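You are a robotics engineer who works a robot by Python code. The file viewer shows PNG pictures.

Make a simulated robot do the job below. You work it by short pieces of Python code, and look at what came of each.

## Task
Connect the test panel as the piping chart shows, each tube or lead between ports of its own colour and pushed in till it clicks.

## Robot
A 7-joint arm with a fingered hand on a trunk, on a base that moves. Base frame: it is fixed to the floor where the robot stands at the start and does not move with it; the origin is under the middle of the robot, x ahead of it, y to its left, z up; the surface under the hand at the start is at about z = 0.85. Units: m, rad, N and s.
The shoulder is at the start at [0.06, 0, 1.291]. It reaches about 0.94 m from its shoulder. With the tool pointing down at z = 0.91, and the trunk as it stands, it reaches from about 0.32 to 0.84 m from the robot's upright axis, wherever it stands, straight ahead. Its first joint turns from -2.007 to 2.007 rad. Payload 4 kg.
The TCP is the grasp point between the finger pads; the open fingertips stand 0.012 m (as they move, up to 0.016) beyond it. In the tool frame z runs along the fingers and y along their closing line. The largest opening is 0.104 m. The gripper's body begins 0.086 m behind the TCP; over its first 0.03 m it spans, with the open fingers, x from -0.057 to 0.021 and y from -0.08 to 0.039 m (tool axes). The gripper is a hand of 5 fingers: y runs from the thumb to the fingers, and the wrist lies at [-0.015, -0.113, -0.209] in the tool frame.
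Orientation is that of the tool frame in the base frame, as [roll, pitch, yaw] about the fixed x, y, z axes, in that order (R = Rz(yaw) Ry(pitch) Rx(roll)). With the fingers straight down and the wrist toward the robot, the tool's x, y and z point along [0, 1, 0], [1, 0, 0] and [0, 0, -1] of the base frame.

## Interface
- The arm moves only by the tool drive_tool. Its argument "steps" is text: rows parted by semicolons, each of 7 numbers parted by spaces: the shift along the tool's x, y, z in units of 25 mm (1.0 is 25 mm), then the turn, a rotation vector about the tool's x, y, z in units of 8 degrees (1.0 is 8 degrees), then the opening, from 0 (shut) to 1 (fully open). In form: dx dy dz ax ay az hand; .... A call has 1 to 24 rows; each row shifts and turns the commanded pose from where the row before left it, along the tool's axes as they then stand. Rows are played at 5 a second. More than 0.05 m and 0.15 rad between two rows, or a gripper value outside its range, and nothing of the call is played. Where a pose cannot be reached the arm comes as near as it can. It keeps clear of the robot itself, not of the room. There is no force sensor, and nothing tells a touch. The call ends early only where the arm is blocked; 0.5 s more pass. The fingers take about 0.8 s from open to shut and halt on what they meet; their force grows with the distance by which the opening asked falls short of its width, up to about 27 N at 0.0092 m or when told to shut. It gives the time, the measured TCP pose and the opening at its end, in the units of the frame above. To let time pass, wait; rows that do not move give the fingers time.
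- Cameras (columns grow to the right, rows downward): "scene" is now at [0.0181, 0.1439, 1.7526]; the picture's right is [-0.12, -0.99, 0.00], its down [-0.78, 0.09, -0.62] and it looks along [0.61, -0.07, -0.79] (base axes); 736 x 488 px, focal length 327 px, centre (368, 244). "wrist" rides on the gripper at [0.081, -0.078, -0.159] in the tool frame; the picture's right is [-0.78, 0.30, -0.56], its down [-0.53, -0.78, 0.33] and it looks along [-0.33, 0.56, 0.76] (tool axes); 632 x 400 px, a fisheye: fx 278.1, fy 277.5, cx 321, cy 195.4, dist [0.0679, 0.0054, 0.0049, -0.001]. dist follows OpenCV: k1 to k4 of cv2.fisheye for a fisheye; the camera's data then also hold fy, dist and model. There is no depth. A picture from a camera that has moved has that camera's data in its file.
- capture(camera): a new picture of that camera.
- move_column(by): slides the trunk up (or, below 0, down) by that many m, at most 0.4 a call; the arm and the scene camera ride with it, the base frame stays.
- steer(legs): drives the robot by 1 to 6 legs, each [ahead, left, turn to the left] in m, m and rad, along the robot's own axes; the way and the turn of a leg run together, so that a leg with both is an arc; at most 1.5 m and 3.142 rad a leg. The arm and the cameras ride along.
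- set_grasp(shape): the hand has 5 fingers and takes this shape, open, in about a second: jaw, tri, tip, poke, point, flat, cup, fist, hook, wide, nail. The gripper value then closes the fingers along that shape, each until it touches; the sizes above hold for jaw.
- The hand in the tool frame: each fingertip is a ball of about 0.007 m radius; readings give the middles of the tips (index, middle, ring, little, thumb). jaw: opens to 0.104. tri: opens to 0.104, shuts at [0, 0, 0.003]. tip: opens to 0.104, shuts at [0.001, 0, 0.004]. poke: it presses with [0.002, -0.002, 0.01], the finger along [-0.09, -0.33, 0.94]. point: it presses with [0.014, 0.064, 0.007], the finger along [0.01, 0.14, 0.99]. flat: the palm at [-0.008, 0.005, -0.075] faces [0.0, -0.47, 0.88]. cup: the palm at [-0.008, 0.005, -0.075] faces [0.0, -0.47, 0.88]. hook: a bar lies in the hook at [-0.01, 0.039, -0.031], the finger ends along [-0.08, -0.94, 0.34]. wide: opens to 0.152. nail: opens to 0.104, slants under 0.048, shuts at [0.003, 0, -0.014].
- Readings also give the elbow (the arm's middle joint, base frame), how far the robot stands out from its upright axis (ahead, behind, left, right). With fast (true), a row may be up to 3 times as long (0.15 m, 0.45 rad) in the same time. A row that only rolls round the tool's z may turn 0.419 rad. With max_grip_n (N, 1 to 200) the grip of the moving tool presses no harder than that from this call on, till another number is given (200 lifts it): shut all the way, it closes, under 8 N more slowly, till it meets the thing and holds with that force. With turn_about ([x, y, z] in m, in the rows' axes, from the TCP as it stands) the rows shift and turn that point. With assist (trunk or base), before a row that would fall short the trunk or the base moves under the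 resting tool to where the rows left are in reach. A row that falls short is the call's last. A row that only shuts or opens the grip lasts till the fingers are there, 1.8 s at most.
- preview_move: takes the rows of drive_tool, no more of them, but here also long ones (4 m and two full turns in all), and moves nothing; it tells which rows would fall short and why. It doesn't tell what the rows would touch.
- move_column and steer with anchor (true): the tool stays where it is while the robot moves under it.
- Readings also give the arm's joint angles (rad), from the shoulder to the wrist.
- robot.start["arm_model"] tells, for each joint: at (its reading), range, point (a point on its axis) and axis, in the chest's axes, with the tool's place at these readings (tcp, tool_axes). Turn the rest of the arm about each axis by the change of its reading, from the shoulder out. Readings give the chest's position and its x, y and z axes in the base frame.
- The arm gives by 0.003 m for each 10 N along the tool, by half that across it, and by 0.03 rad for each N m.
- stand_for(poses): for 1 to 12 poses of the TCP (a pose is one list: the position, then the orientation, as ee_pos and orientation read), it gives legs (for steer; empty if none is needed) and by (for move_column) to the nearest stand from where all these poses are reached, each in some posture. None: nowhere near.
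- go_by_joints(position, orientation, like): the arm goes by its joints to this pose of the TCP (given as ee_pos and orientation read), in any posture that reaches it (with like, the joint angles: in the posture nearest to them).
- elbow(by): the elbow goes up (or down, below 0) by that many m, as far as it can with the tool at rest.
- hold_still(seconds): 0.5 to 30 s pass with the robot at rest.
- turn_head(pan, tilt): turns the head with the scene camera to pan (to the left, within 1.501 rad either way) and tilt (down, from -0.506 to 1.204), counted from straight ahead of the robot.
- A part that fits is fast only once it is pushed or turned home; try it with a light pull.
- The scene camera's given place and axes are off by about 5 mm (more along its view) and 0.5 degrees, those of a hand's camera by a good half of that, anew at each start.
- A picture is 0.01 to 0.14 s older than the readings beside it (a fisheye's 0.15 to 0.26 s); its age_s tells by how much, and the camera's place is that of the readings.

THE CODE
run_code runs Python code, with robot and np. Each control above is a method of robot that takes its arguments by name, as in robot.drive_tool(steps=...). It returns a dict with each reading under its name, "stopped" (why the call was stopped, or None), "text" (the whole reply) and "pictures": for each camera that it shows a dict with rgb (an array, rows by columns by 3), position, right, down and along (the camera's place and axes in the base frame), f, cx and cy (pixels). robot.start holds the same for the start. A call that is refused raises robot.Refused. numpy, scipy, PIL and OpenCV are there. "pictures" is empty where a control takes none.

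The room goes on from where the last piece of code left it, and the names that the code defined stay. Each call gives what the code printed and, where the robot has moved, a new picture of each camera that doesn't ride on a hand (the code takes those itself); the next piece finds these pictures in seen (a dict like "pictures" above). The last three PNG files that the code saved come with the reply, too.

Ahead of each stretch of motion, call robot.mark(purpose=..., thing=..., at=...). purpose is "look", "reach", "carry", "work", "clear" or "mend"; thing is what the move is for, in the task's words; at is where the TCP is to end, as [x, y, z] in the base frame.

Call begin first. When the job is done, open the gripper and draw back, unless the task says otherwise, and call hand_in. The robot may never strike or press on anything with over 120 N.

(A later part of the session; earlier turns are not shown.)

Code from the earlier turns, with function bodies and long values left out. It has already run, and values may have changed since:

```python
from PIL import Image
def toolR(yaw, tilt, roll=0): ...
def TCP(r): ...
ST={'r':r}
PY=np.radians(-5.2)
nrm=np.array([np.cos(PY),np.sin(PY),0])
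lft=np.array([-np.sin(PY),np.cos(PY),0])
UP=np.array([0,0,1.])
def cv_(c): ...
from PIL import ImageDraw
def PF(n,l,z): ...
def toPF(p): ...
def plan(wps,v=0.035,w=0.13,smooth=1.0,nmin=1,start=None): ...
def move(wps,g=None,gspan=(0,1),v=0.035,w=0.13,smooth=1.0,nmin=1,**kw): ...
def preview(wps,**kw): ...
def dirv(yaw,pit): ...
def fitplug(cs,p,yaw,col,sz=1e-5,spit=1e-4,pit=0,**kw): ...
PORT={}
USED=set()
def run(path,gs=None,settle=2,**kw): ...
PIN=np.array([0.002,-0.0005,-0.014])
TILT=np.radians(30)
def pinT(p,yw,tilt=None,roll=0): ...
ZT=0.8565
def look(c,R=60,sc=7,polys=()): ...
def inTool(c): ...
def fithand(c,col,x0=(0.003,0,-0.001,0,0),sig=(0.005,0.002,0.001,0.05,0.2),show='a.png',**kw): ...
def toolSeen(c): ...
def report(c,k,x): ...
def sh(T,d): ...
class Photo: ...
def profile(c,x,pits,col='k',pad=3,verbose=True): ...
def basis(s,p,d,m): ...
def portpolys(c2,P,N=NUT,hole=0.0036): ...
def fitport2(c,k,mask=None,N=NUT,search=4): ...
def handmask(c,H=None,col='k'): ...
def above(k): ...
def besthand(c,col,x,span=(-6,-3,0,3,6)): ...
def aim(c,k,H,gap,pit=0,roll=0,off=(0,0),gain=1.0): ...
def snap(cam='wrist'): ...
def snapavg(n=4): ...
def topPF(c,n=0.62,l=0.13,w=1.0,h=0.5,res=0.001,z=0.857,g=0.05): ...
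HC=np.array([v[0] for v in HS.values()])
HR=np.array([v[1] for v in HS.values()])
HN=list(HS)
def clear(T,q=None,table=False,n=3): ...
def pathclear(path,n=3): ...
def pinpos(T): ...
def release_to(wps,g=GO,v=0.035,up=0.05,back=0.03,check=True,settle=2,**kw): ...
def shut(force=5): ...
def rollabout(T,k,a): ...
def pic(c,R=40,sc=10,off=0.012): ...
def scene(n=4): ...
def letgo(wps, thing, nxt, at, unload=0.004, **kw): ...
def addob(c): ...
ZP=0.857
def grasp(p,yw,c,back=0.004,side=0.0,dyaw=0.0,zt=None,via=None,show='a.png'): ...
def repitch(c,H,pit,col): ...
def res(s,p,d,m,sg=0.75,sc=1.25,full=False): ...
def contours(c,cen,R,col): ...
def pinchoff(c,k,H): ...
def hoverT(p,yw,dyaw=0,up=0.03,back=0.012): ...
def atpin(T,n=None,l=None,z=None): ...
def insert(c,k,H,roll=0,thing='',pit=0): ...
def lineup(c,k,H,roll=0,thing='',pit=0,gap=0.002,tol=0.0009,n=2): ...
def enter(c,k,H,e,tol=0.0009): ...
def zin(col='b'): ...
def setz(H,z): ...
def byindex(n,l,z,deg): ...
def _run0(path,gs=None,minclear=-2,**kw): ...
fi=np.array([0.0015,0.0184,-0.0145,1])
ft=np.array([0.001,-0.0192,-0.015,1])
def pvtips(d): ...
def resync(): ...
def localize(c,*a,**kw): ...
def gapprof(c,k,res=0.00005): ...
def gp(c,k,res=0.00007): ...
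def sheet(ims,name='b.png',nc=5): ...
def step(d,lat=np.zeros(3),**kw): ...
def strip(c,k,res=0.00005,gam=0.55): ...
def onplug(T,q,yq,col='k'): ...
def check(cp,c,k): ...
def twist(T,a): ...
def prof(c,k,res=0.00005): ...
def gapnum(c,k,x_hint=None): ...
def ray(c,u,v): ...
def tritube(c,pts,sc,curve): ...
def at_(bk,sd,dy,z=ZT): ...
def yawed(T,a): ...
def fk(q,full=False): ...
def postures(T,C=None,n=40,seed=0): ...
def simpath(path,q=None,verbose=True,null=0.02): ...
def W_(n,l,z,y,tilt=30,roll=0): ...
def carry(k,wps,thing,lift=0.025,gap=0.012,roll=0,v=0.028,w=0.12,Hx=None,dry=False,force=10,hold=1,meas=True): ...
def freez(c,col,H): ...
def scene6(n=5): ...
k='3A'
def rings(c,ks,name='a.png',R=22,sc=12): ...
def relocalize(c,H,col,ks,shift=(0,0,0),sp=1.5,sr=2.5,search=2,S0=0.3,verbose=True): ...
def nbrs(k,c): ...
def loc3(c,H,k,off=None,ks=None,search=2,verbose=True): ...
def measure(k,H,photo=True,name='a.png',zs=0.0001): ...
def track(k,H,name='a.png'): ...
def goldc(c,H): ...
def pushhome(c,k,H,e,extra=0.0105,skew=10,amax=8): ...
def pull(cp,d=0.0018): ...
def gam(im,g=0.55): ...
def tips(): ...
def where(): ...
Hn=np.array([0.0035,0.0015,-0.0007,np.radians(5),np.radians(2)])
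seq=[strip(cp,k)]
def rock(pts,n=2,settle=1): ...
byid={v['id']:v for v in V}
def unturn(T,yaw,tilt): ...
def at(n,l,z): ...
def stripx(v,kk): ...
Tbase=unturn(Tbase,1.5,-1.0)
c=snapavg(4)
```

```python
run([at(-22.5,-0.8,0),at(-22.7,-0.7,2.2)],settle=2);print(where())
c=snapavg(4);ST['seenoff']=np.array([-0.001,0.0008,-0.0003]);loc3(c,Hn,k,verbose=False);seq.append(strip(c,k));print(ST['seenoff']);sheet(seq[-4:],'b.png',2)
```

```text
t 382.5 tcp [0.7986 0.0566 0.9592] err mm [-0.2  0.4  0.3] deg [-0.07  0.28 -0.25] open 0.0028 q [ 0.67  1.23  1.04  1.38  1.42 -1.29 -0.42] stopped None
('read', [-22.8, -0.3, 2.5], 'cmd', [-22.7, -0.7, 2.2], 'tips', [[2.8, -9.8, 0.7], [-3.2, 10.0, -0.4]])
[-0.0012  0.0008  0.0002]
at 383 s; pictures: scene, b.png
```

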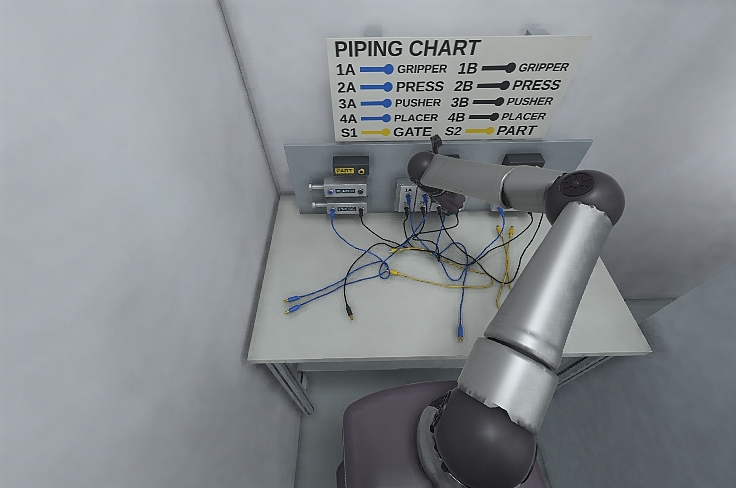

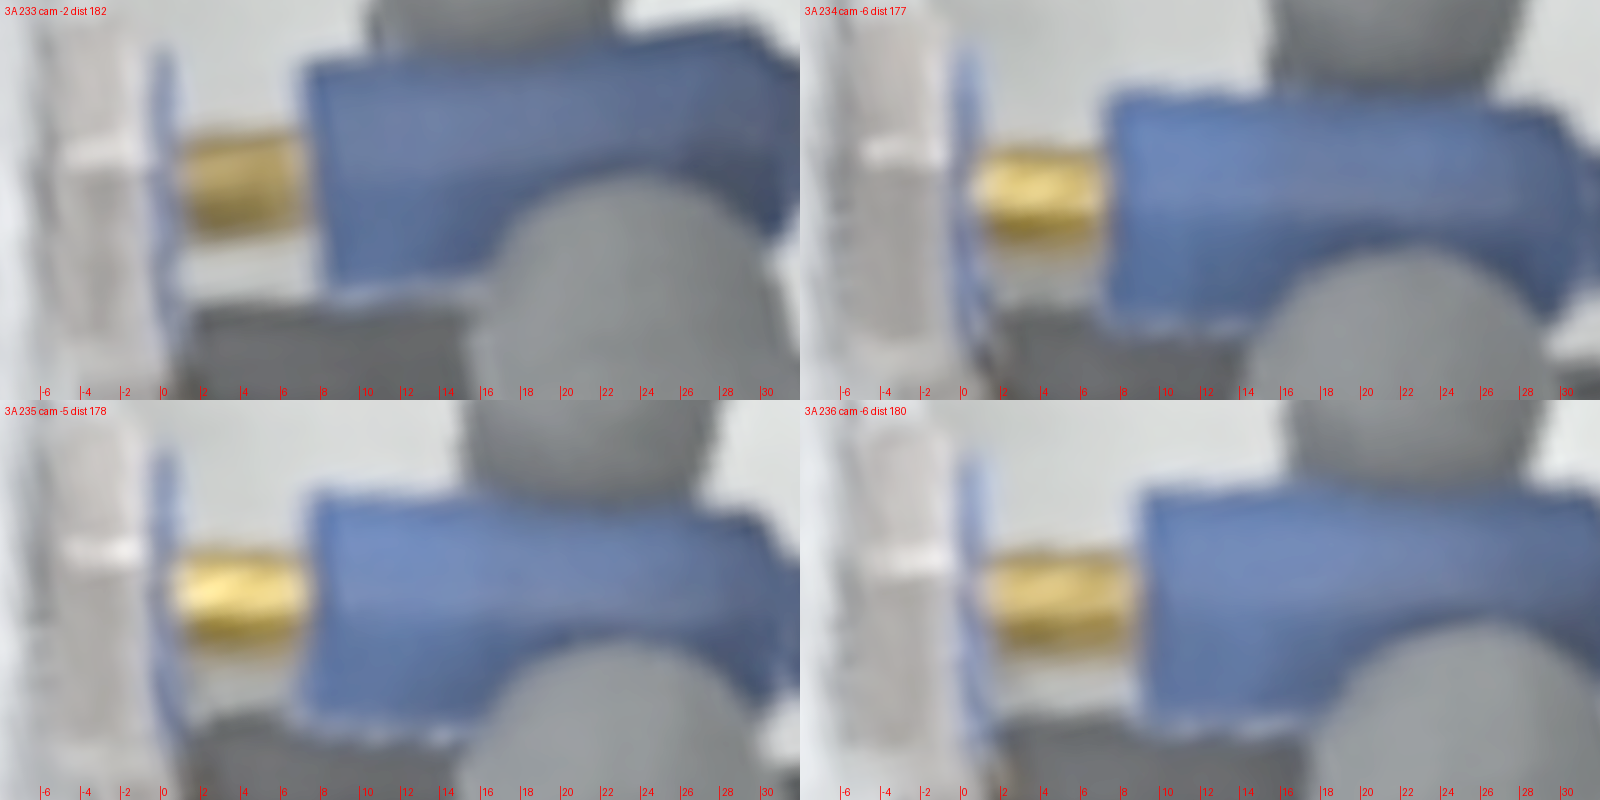

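```python
run(plan([at(-19.5,-0.9,-1.5),at(-22.8,-0.9,-2.8)],v=0.003,w=0.03,smooth=0.2),max_grip_n=2,settle=1);print(where())
c=snapavg(4);ST['seenoff']=np.array([-0.0006,0.0005,0.002]);loc3(c,Hn,k,verbose=False);seq.append(strip(c,k));print(ST['seenoff'])
run([ST['cmd'],at(-22.6,-0.8,-0.5),at(-22.4,-0.7,1.4)],max_grip_n=9,settle=2);print(where())
c=snapavg(4);ST['seenoff']=np.array([-0.0012,0.0008,0.0002]);loc3(c,Hn,k,verbose=False);seq.append(strip(c,k));print(ST['seenoff']);sheet(seq[-4:],'b.png',2)
```

```text
t 384.7 tcp [0.7982 0.0566 0.9561] err mm [-0.4  0.5  2.2] deg [-0.14  0.06 -0.13] open 0.0066 q [ 0.67  1.24  1.03  1.39  1.41 -1.28 -0.42] stopped None
('read', [-23.3, -0.3, -0.6], 'cmd', [-22.8, -0.9, -2.8], 'tips', [[2.2, -9.9, -0.2], [-2.5, 12.7, -0.5]])
[-0.0018  0.0003  0.001 ]
t 385.9 tcp [0.7966 0.0574 0.9576] err mm [-2.5  1.2 -0.5] deg [-0.1   0.17 -0.13] open 0.0059 q [ 0.67  1.23  1.03  1.39  1.42 -1.29 -0.42] stopped None
('read', [-24.9, 0.3, 0.9], 'cmd', [-22.4, -0.7, 1.4], 'tips', [[2.2, -9.9, -0.2], [-0.6, 11.2, 0.2]])
[-0.0026  0.0009 -0.0003]
at 386 s; pictures: scene, b.png
```

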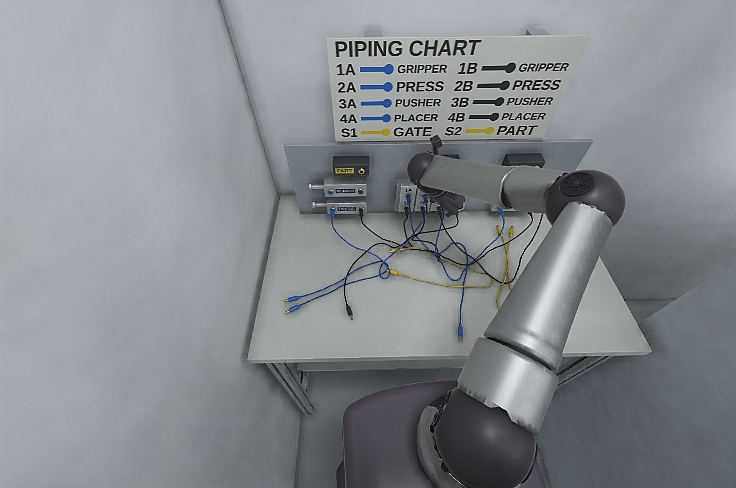

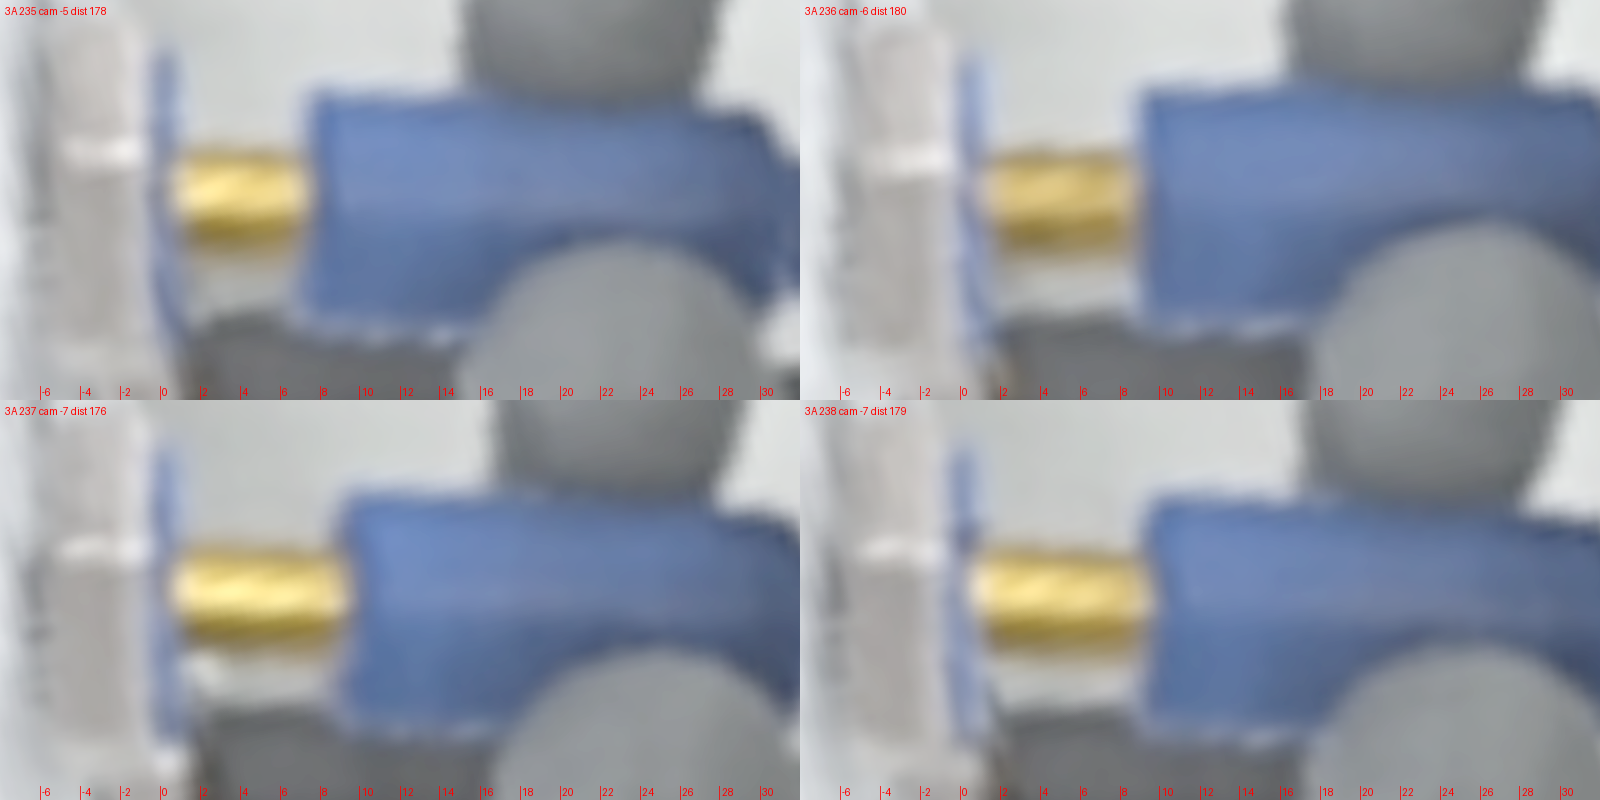

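```python
run([at(-22.0,-1.0,2.6),at(-21.5,-1.2,3.5)],settle=2);print(where())
c=snapavg(6);loc3(c,Hn,k,verbose=False);seq.append(strip(c,k));print(ST['seenoff']);sheet(seq[-2:]+[strip(byid[i],kk) for i,kk in((167,'2A'),(154,'1A'))],'b.png',2)
x=fithand(c,'b',x0=(0.003,0.000,-0.002,0.1,np.radians(4)),sig=(0.005,0.003,0.0001,0.2,0.003),gates=(6,3,2,1.2),show=None);e=report(c,k,x);print(np.round(pinchoff(c,k,x)*1e3,1));H2=x
```

```text
t 387.3 tcp [0.7981 0.0557 0.9598] err mm [-1.8  0.1 -0.4] deg [-0.1   0.17 -0.13] open 0.0059 q [ 0.67  1.23  1.04  1.39  1.42 -1.29 -0.42] stopped None
('read', [-23.3, -1.3, 3.1], 'cmd', [-21.5, -1.2, 3.5], 'tips', [[2.2, -9.9, -0.2], [-1.8, 11.4, -0.6]])
[-0.003   0.0003 -0.0006]
in hand mm [ 3.4  0.9 -2. ] yaw,pitch [8.8 4. ] sd [0.1 0.1 0.1] [0.4 0.2] tip [27.   4.6 -0.4] [(45, 154)] tips [[2.2, -9.9, -0.2], [-1.8, 11.4, -0.6]]
tip rel. port (n,l,z) mm [3.3 0.5 0.9] dir yaw,pitch [1.  0.2] seen-cmd [-3.   0.3 -0.6] [-0.04  0.05 -0.09]
[-24.5   0.    0.8]
at 387 s; pictures: scene, b.png
```

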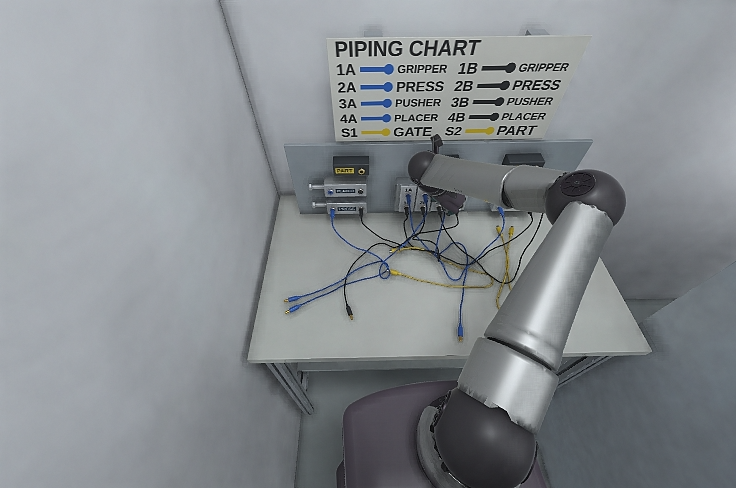

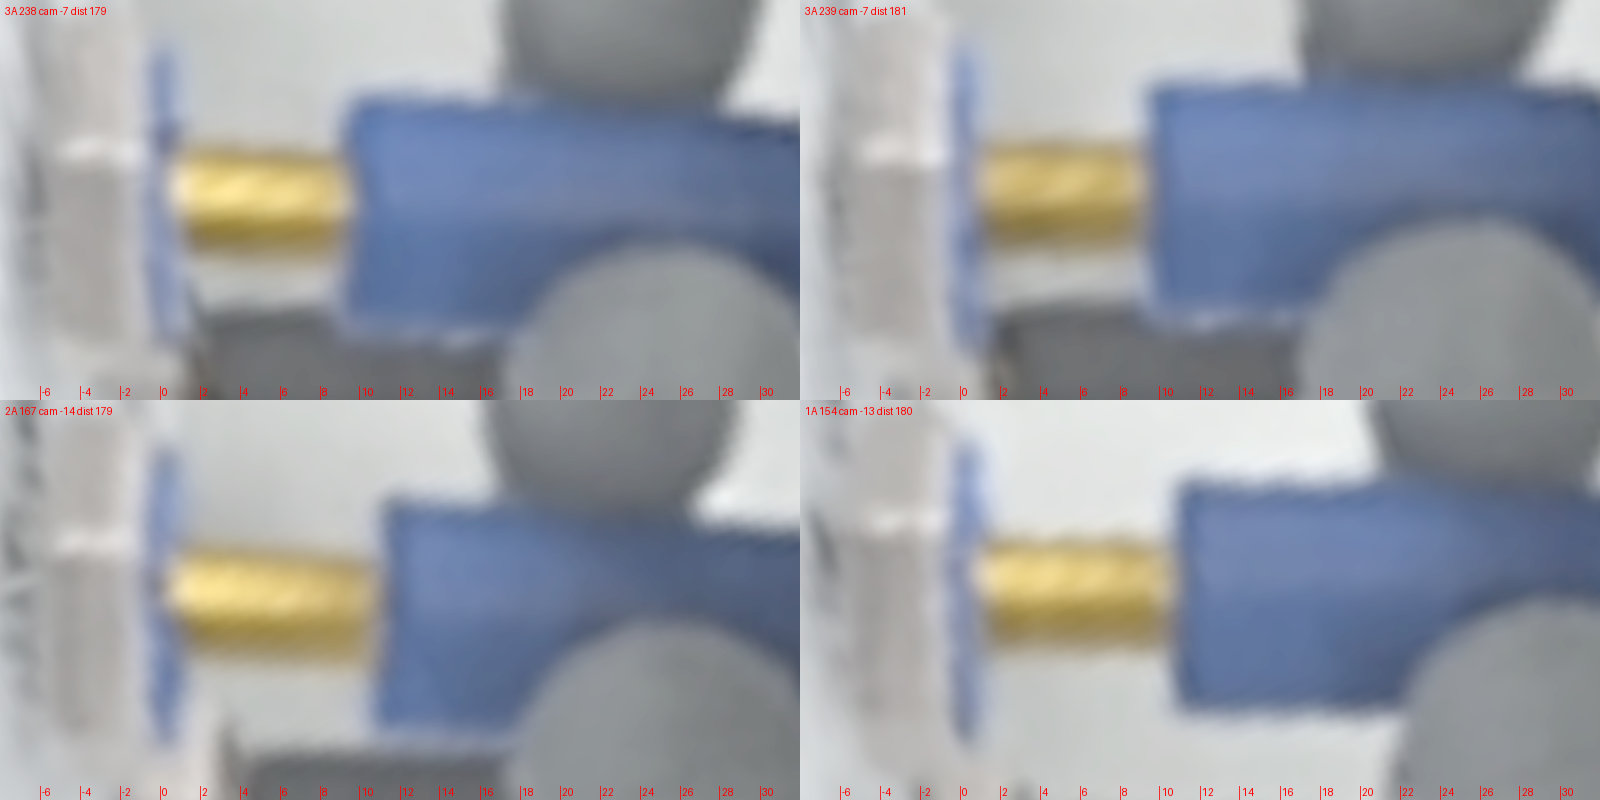

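```python
robot.mark(purpose='work',thing='blue plug into 3A',at=at(-12,-1,2.3)[:3,3].tolist())
Te=yawed(at(-4.0,-0.6,2.3),np.radians(-2.5))
path=plan([yawed(at(-17,-0.8,2.3),np.radians(-1)),Te],v=0.0035,smooth=0.3)+[sh(Te,0.0016*lft),sh(Te,0.0016*lft),sh(Te,-0.0006*lft),Te]
run(path,max_grip_n=200,minclear=-9);print(where())
cp=snapavg(4);ST['seenoff']=np.array([-0.009,0.001,0.0003]);loc3(cp,Hn,k,verbose=False);seq.append(strip(cp,k));sheet(seq[-2:],'b.png',2)
```

```text
t 390.0 tcp [0.8117 0.0563 0.9594] err mm [-5.7  1.7  0.4] deg [-0.02  0.21  0.04] open 0.0042 q [ 0.62  1.26  1.03  1.29  1.44 -1.31 -0.43] stopped None
('read', [-9.8, 0.7, 2.7], 'cmd', [-4.0, -0.6, 2.3], 'tips', [[1.4, -10.5, -0.4], [-7.8, 9.3, -0.8]])
at 390 s; pictures: scene, b.png
```

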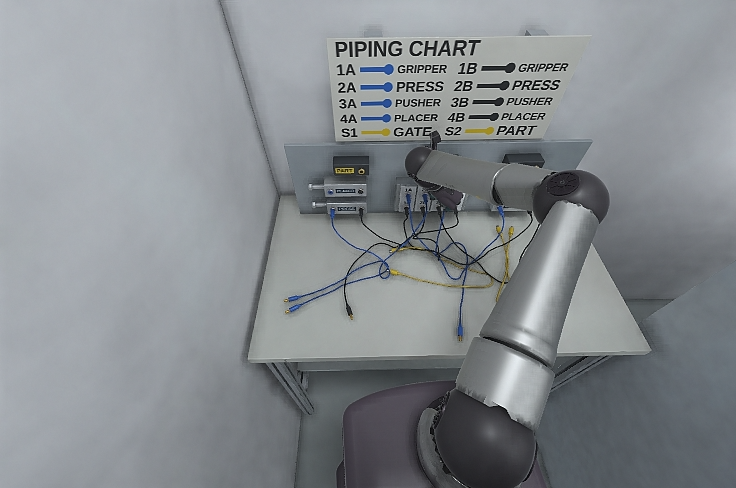

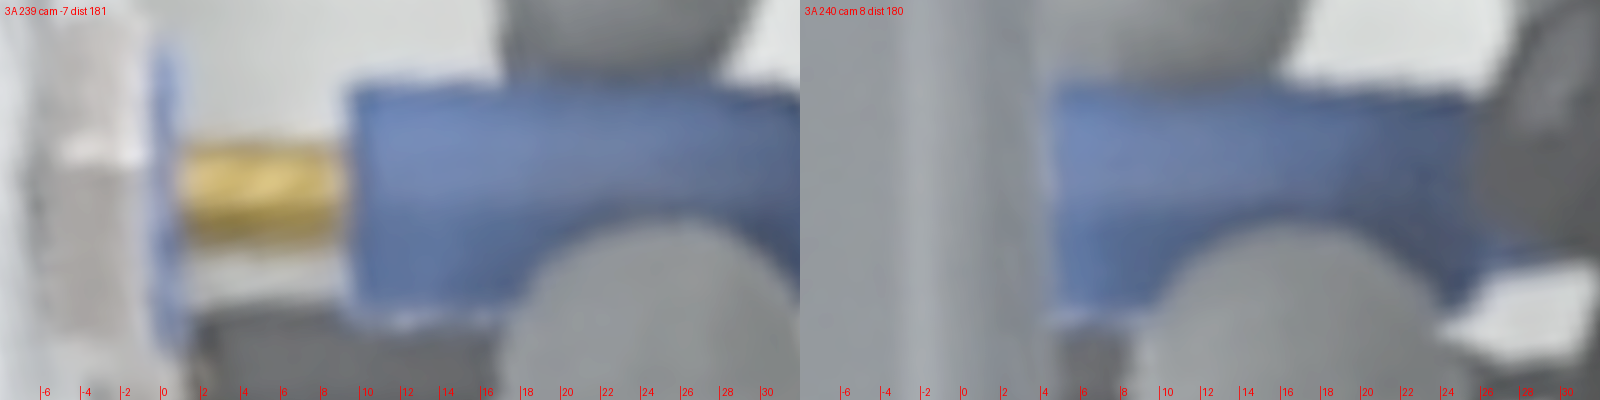

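```python
loc3(cp,Hn,k,off=(-0.006,0.0013,0.0003));s0=strip(cp,k)
T1=twist(sh(ST['cmd'],0.003*nrm),np.radians(2.0))
run(plan([T1],v=0.002,w=0.02),minclear=-9);print(where())
cp=snapavg(4);loc3(cp,Hn,k,off=(-0.0085,0.0015,0.0003));sheet([s0,strip(cp,k)],'b.png',2)
```

```text
loc [0. 0. 0. 0. 0. 0.] {}
t 391.1 tcp [0.8116 0.0559 0.9592] err mm [-9.3  1.8  0. ] deg [-0.23  0.29 -0.07] open 0.0042 q [ 0.62  1.26  1.02  1.31  1.41 -1.3  -0.39] stopped None
('read', [-10.3, 0.4, 2.3], 'cmd', [-1.0, -0.6, 2.3], 'tips', [[1.4, -10.5, -0.4], [-7.2, 8.0, -0.7]])
loc [0. 0. 0. 0. 0. 0.] {}
at 391 s; pictures: scene, b.png
```

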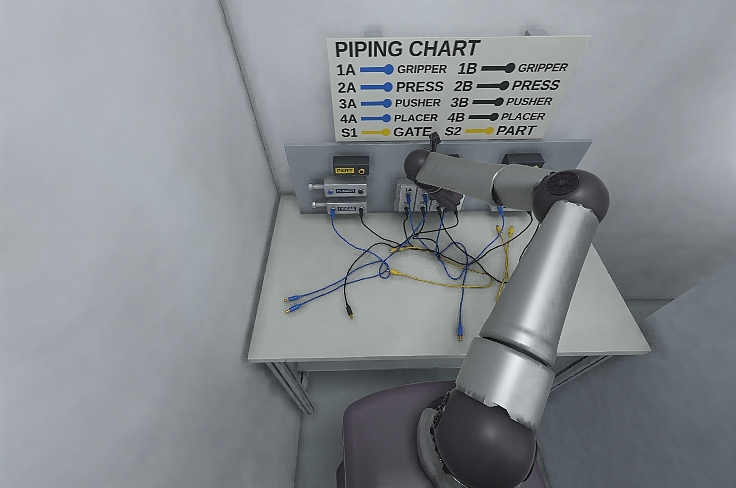

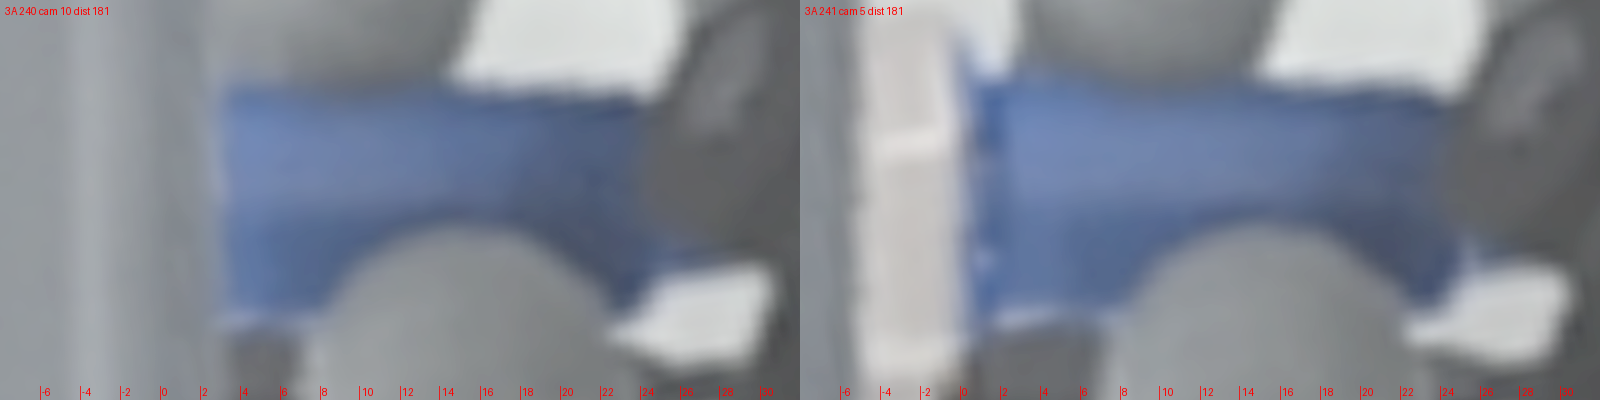

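```python
ST['off']=-0.002
def pull(cp,d=0.0018,lag=None):
    if lag is None:lag=(ST['cmd'][:3,3]-TCP(ST['r'])[:3,3])@nrm+ST['off']
    move([sh(ST['cmd'],-(1.2*lag+d)*nrm-0.0005*lft)],v=0.005,minclear=-9)
    c=snapavg();loc3(c,H2,k,off=(-0.0008,0.0015,0.0003),verbose=False);sheet([strip(cp,k),strip(c,k)],'b.png',2)
    print('pull lag %.1f'%(((TCP(ST['r'])[:3,3]-ST['cmd'][:3,3])@nrm-ST['off'])*1e3));return c
c=pull(cp,d=0.0022,lag=0.007);print(where())
sc_=scene6();topPF(sc_,n=0.63,l=0.19,w=0.9,h=0.54,res=0.00056).save('a.png')
```

```text
t 392.8 tcp [0.8105 0.055  0.96  ] err mm [0.2 0.4 0.8] deg [-0.2   0.22  0.01] open 0.0034 q [ 0.63  1.24  1.02  1.34  1.41 -1.3  -0.37] stopped None
pull lag 2.2
('read', [-11.4, -0.6, 3.1], 'cmd', [-11.6, -1.1, 2.3], 'tips', [[1.7, -9.3, 0.4], [-5.5, 9.7, -0.9]])
at 393 s; pictures: scene, b.png, a.png
```

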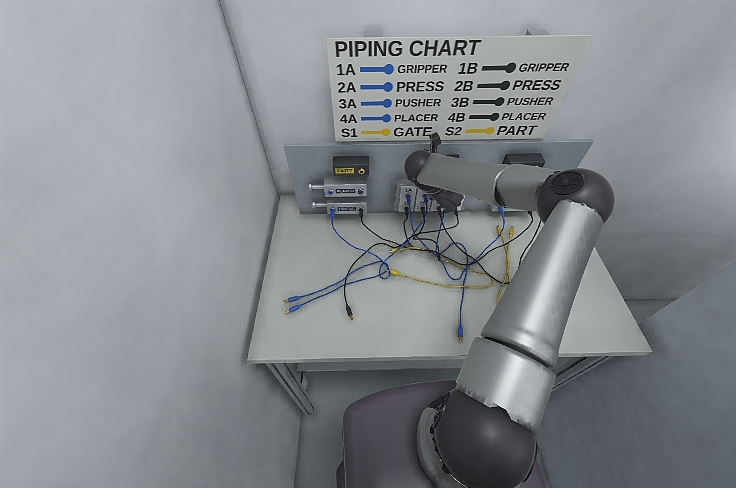

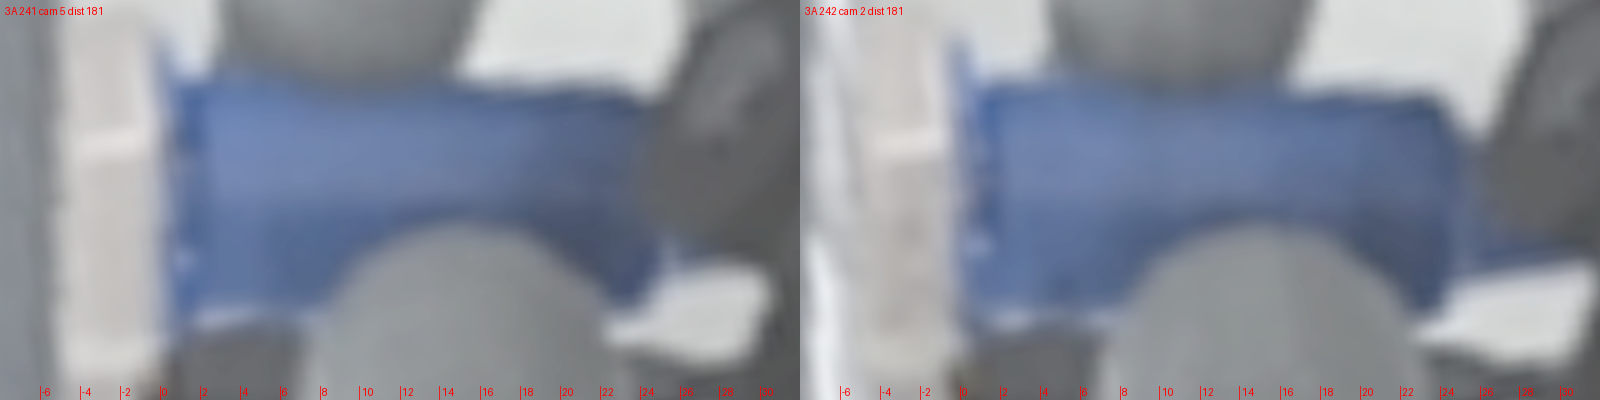

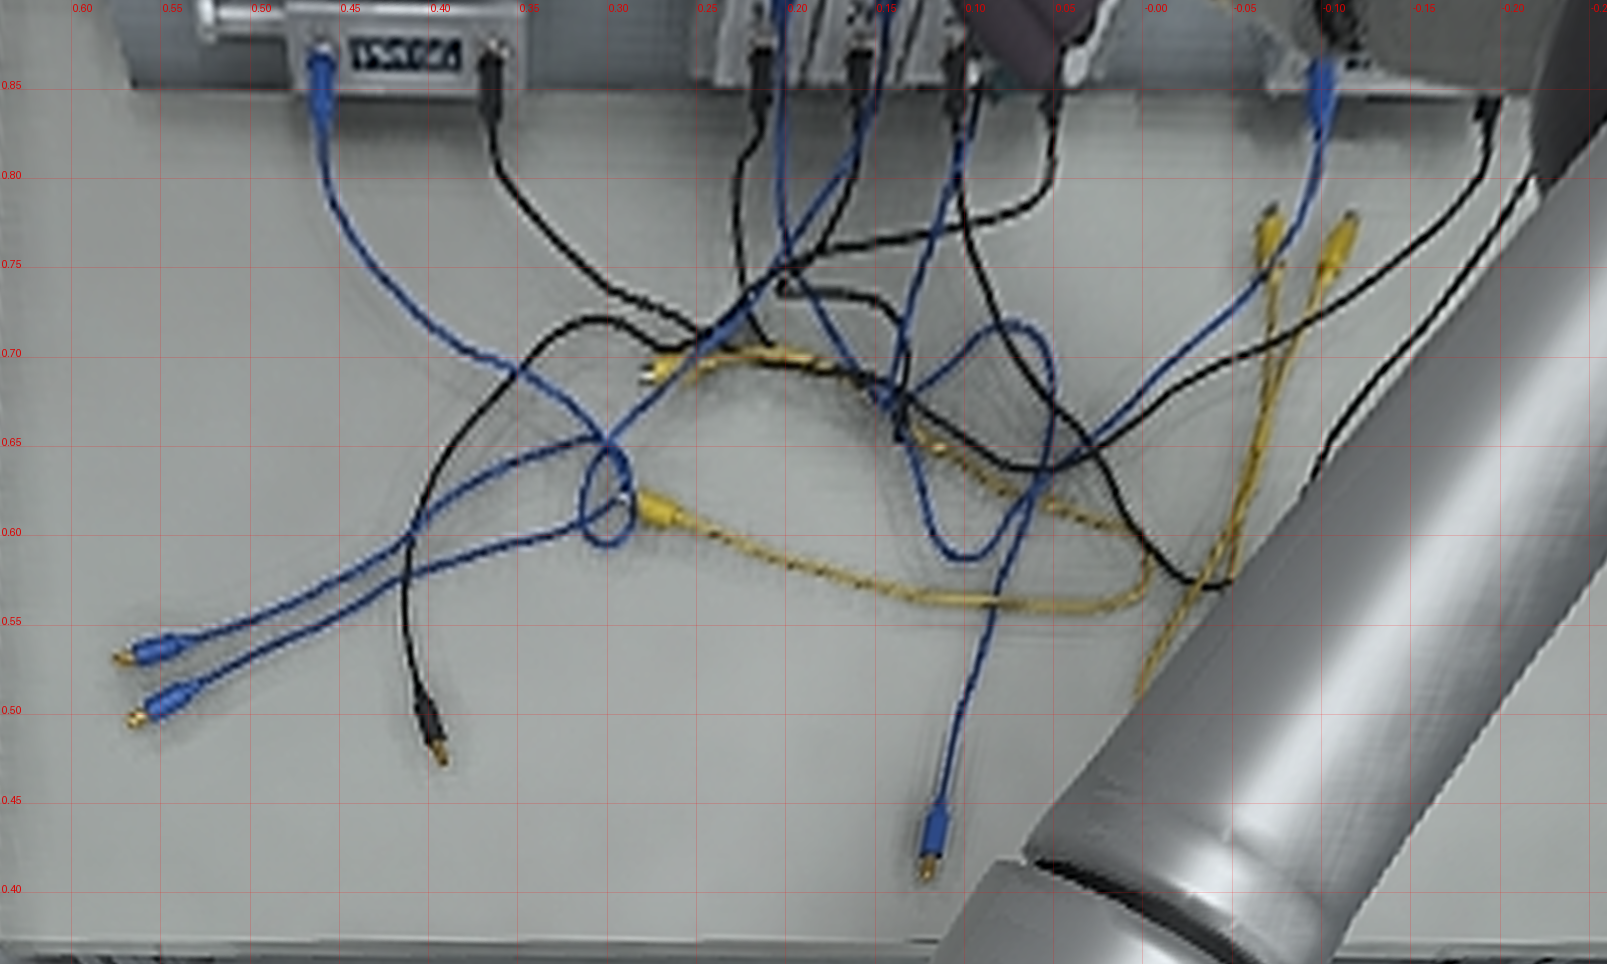

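```python
USED.add('3A')
p=PF(0.536,0.553,ZP);yw=PY+np.radians(103)
Th=hoverT(p,yw,np.radians(-3),0.03,0.02)
W=[W_(0.68,0.19,1.02,15,roll=4),W_(0.58,0.42,0.96,75),Th]
print(preview([sh(ST['cmd'],-0.04*nrm+0.04*UP)]+W).split('fingertips')[0])
r=letgo(W,'blue plug in 3A','blue plug for the PLACER tube',hoverT(p,yw,0,0,0)[:3,3],up=0.04,back=0.04,unload=0.002,w=0.13,v=0.038)
c=snapavg(3);p,yw,_=fitplug([c],p,yw,'b',gates=(8,6,3,2,1.2));print(toPF(p),np.degrees(yw-PY))
q_,y_,_=fitplug([c],PF(0.506,0.547,ZP),PY+np.radians(117),'b',gates=(8,6,3,2,1.2),show=None);print(toPF(q_),np.degrees(y_-PY))
Image.fromarray(c['rgb']).resize((1580,1000),Image.LANCZOS).save('b.png')
```

```text
every row is in reach

clear [(15, 'valve', 'tIP', 0), (18, 'plug2A', 'tIP', 0), (18, 'plug3A', 'iDIP', 0)] 18
t 394.2 tcp [0.8113 0.0559 0.9589] err mm [-1.   1.5 -0.3] deg [-0.23 -0.01  0.15] open 0.0221 q [ 0.63  1.25  1.02  1.33  1.41 -1.3  -0.38] stopped None
t 399.3 tcp [0.5836 0.4876 0.8733] err mm [-1.1  0.9 -0.1] deg [-0.22  0.16 -0.11] open 0.0227 q [ 0.33  1.35  0.92  2.03  0.37 -0.73 -0.58] stopped None
plug [0.5812 0.505  0.857 ] yaw 101.1 pitch 0.0 sd mm [0.07 0.11 0.01] deg [0.3 0. ] [(81, 169)]
[0.5359 0.5529 0.857 ] 105.97104046796456
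plug [0.5515 0.502  0.857 ] yaw 114.7 pitch 0.0 sd mm [0.07 0.09 0.01] deg [0.3 0. ] [(92, 182)]
[0.5066 0.5473 0.857 ] 119.59643640930862
at 399 s; pictures: scene, a.png, b.png
```

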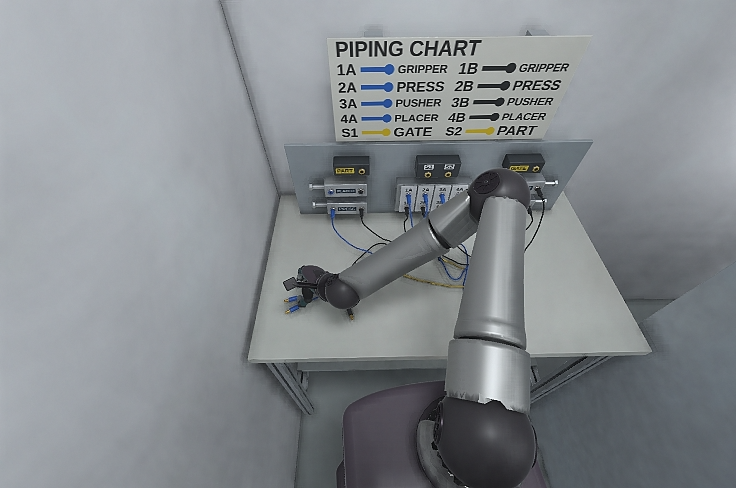

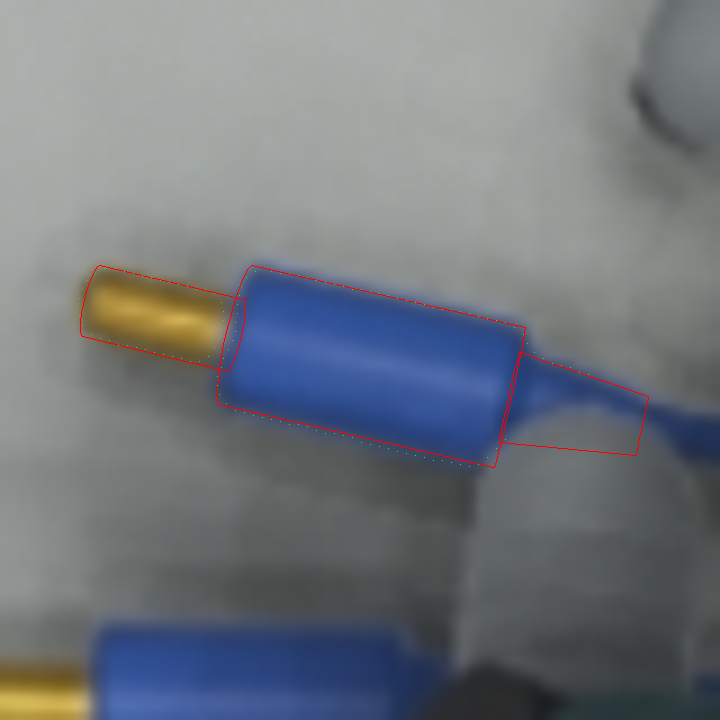

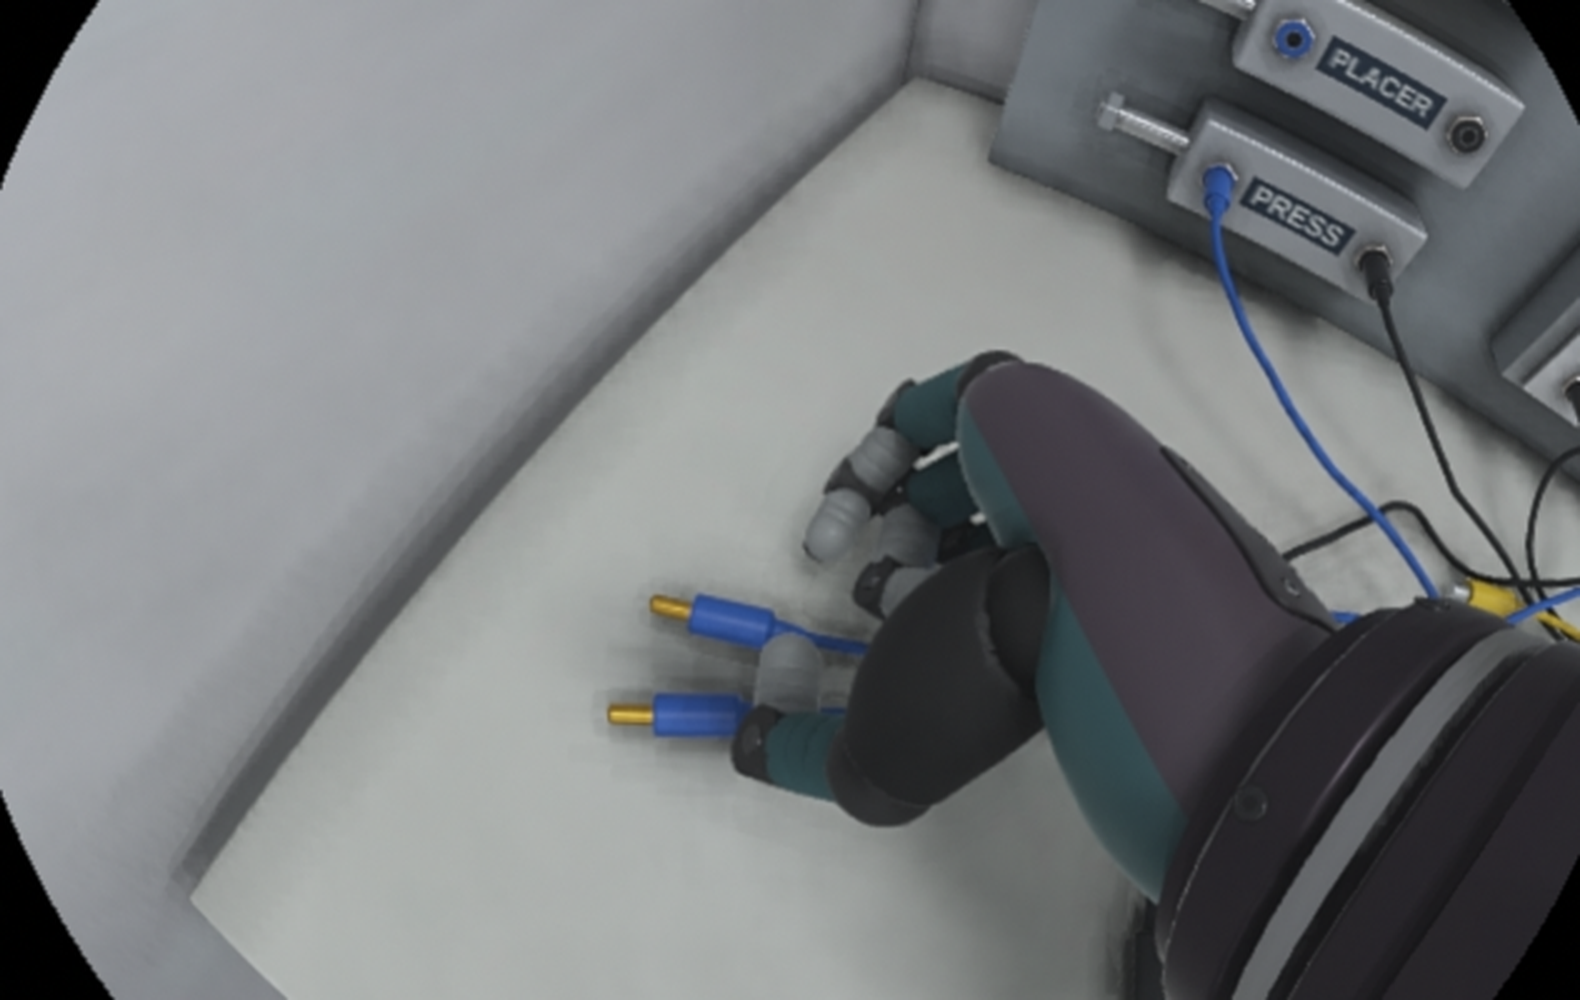

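```python
print({n_:(np.round((h-PIN)@toolR(0,TILT).T*1000).tolist(),round(r_*1000)) for n_,h,r_ in zip(HN,HC,HR) if n_ in('tIP','tMCP','iDIP','iPIP','mPIP','rPIP','lPIP')})
print(tips(),fi,ft)
ci=cv_(inTool(c));ftp=(np.array(c['r']['fingertips'])[4]-PIN)@toolR(0,TILT).T
o,d=ray(ci,752/2.5,742/2.5) if False else (None,None)
```

```text
{'iDIP': ([-2.0, -30.0, 4.0], 8), 'iPIP': ([-10.0, -50.0, 19.0], 9), 'tIP': ([-4.0, 34.0, 8.0], 9), 'tMCP': ([-20.0, 44.0, 36.0], 14), 'mPIP': ([-19.0, -30.0, 11.0], 8), 'rPIP': ([-36.0, -26.0, 7.0], 8), 'lPIP': ([-53.0, -18.0, 8.0], 8)}
[[0.6, -19.3, -1.0], [0.6, 19.0, 0.9]] [ 0.003  0.019 -0.014  1.   ] [ 0.0018 -0.0195 -0.0148  1.    ]
at 399 s; pictures: none, as the robot has not moved
```

```python
b=np.clip((toolSeen(c)[:3,3]-c['cmd'][:3,3])*0.8,-0.003,0.003);b[2]=0
def G(s,h,dy,back=0.004):return sh(pinT(np.r_[p[:2],ZT+h*1e-3]-back*dirv(yw,0)+s*1e-3*dirv(yw+np.pi/2,0),yw+np.radians(dy)),-b)
path=plan([G(-5,11,-3),G(-10,7,-4),G(-19,5,-7),G(-25,0,-10,0.005)],v=0.007,smooth=0.5);print(len(path),pathclear(path))
run(path,settle=2);c1=snapavg(3);print(pinpos(TCP(ST['r']))[2],tips())
x=fithand(c1,'b',x0=(0.004,0.005,-0.002,0.05,0),sig=(0.005,0.004,0.0002,0.2,0.01),gates=(8,6,3,2,1.2))
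look(c1,80,6).save('b.png')
```

```text
9 [(78, 'wall', 'iDIP', 5), (175, 'plugPRESa', 'iMCP', 8), (177, 'plugPRESa', 'p2', 7)]
t 402.0 tcp [0.6069 0.5104 0.8488] err mm [-0.4  1.7  5.4] deg [-0.11  1.12  0.11] open 0.0233 q [ 0.25  1.42  0.92  1.9   0.42 -0.76 -0.58] stopped None
0.861939455209371 [[0.6, -19.3, -1.0], [1.7, 18.4, 1.6]]
in hand mm [ 7.9  9.7 -2. ] yaw,pitch [ 7.7 -0. ] sd [0.1 0.1 0.2] [0.3 0.6] tip [31.6 12.9 -2. ] [(98, 167)] tips [[0.6, -19.3, -1.0], [1.7, 18.4, 1.6]]
at 402 s; pictures: scene, a.png, b.png
```

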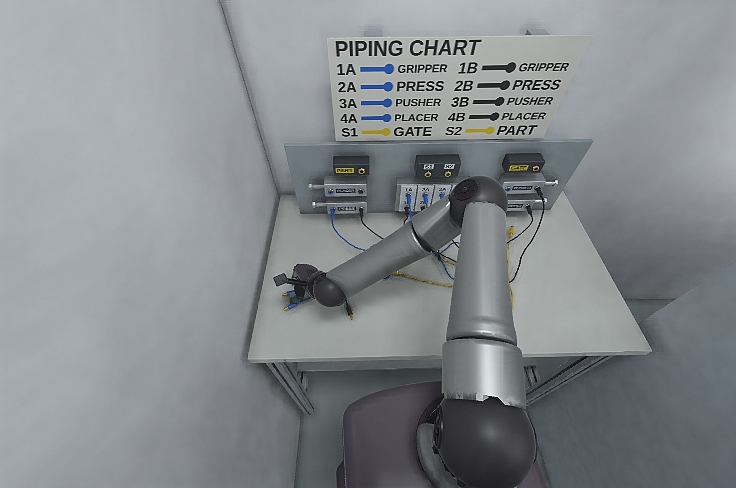

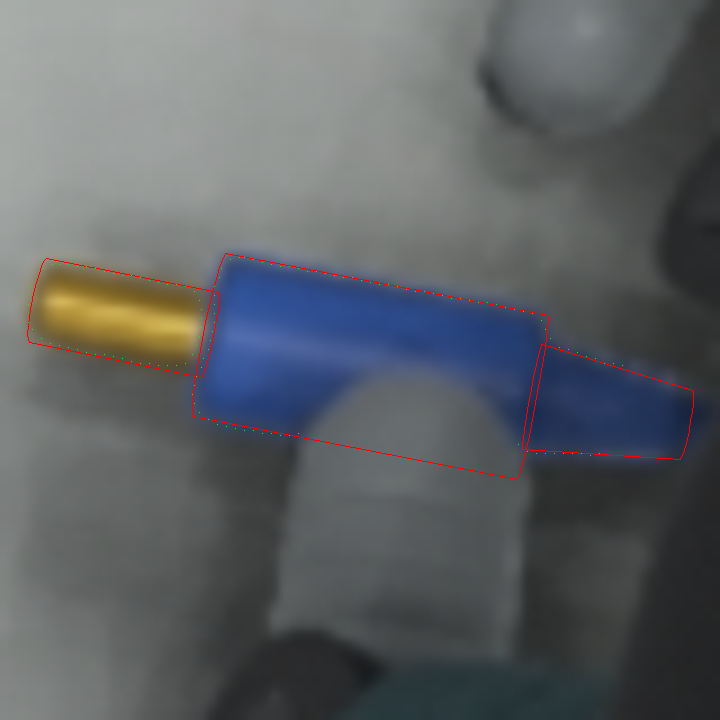

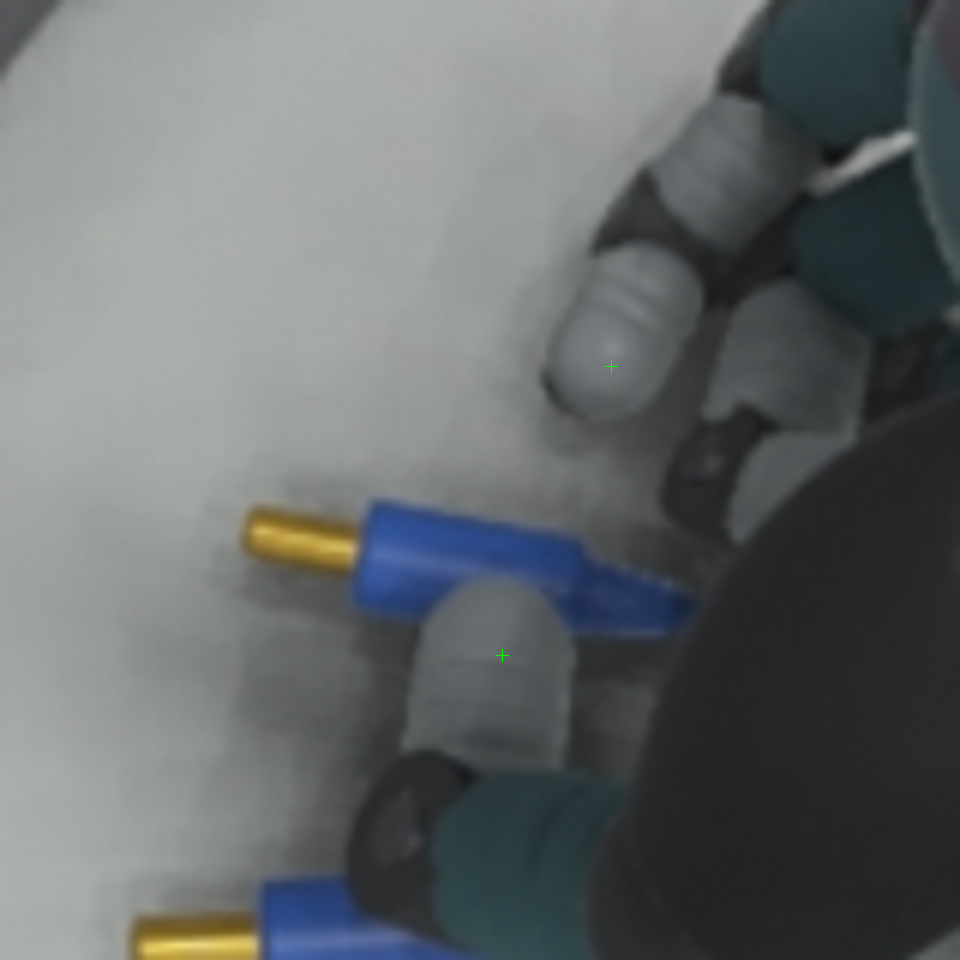

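```python
c1['d']=np.zeros(6)
p2,yw2,_=fitplug([c1],np.r_[pinpos(TCP(ST['r']))[:2],ZP]+0.008*dirv(yw,0)+0.008*dirv(yw+np.pi/2,0),yw-0.03,'b',gates=(8,6,3,2,1.2),show=None)
q2,y2_,_=fitplug([c1],q_,y_,'b',gates=(8,6,3,2,1.2),show='a.png')
print(toPF(p2),np.degrees(yw2-PY),toPF(q2),np.degrees(y2_-PY),'apart',(q2-p2)@dirv(yw2+np.pi/2,0),(q2-p2)@dirv(yw2,0))
S=toolSeen(c1);print('pinch now',toPF(pinpos(S)),(pinpos(S)-p2)@dirv(yw2+np.pi/2,0),(pinpos(S)-p2)@dirv(yw2,0))
```

```text
plug [0.5989 0.5134 0.857 ] yaw 99.2 pitch 0.0 sd mm [0.06 0.1  0.01] deg [0.2 0. ] [(97, 166)]
plug [0.5535 0.5058 0.857 ] yaw 112.8 pitch -0.0 sd mm [0.08 0.11 0.01] deg [0.3 0. ] [(42, 78)]
[0.5528 0.5627 0.857 ] 104.10909842718205 [0.5082 0.5513 0.857 ] 117.68152360397696 apart 0.046005972279103434 -0.00027355933952377584
pinch now [0.5617 0.5551 0.8629] -0.006747279757125582 -0.009594122299299908
at 402 s; pictures: a.png
```

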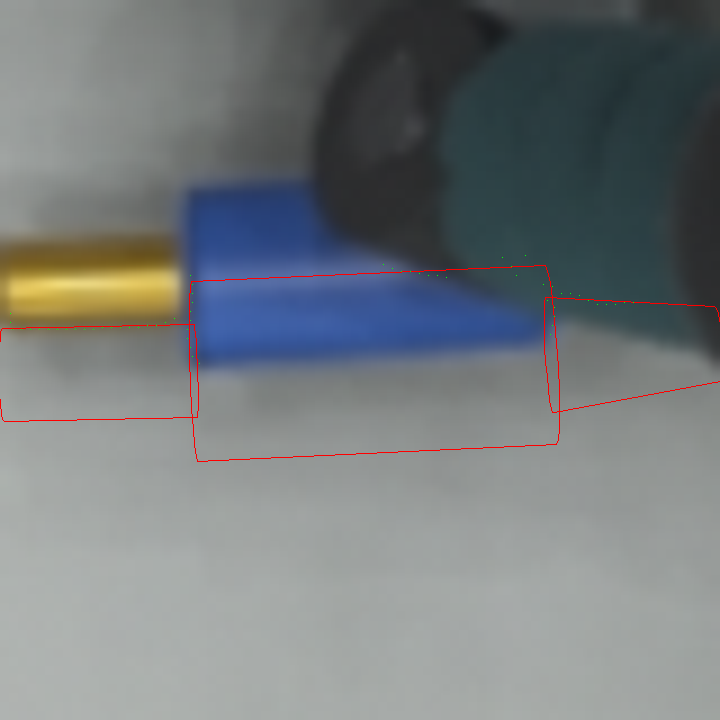

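```python
p,yw=p2,yw2;b=np.array([-0.0008,0.0012,0])
path=plan([G(-8,8.5,-7,0.007),G(-16,6.5,-7,0.004),G(-23,3.5,-7,0.002),G(-20.5,0,-7,0.002)],v=0.006,smooth=0.3);print(len(path),pathclear(path))
run(path,settle=2);c1=snapavg(3);print(pinpos(TCP(ST['r']))[2],tips())
x=fithand(c1,'b',x0=(0.004,0.005,-0.002,0.05,0),sig=(0.005,0.004,0.0002,0.2,0.01),gates=(8,6,3,2,1.2),show=None)
look(c1,90,5).save('b.png')
```

```text
7 [(66, 'wall', 'iDIP', 5), (164, 'plugPRESa', 'p2', 4), (175, 'plugPRESa', 'iMCP', 0)]
t 404.1 tcp [0.6201 0.5188 0.8444] err mm [-0.4  0.   1. ] deg [-0.15 -0.08 -0.17] open 0.0241 q [ 0.22  1.44  0.91  1.85  0.4  -0.74 -0.59] stopped None
0.8575372954655048 [[1.4, -19.1, -0.1], [1.4, 20.1, 2.0]]
in hand mm [ 3.3  5.2 -1.9] yaw,pitch [2. 0.] sd [0.1 0.1 0.2] [0.3 0.6] tip [27.2  6.  -1.9] [(96, 179)] tips [[1.4, -19.1, -0.1], [1.4, 20.1, 2.0]]
at 404 s; pictures: scene, b.png
```

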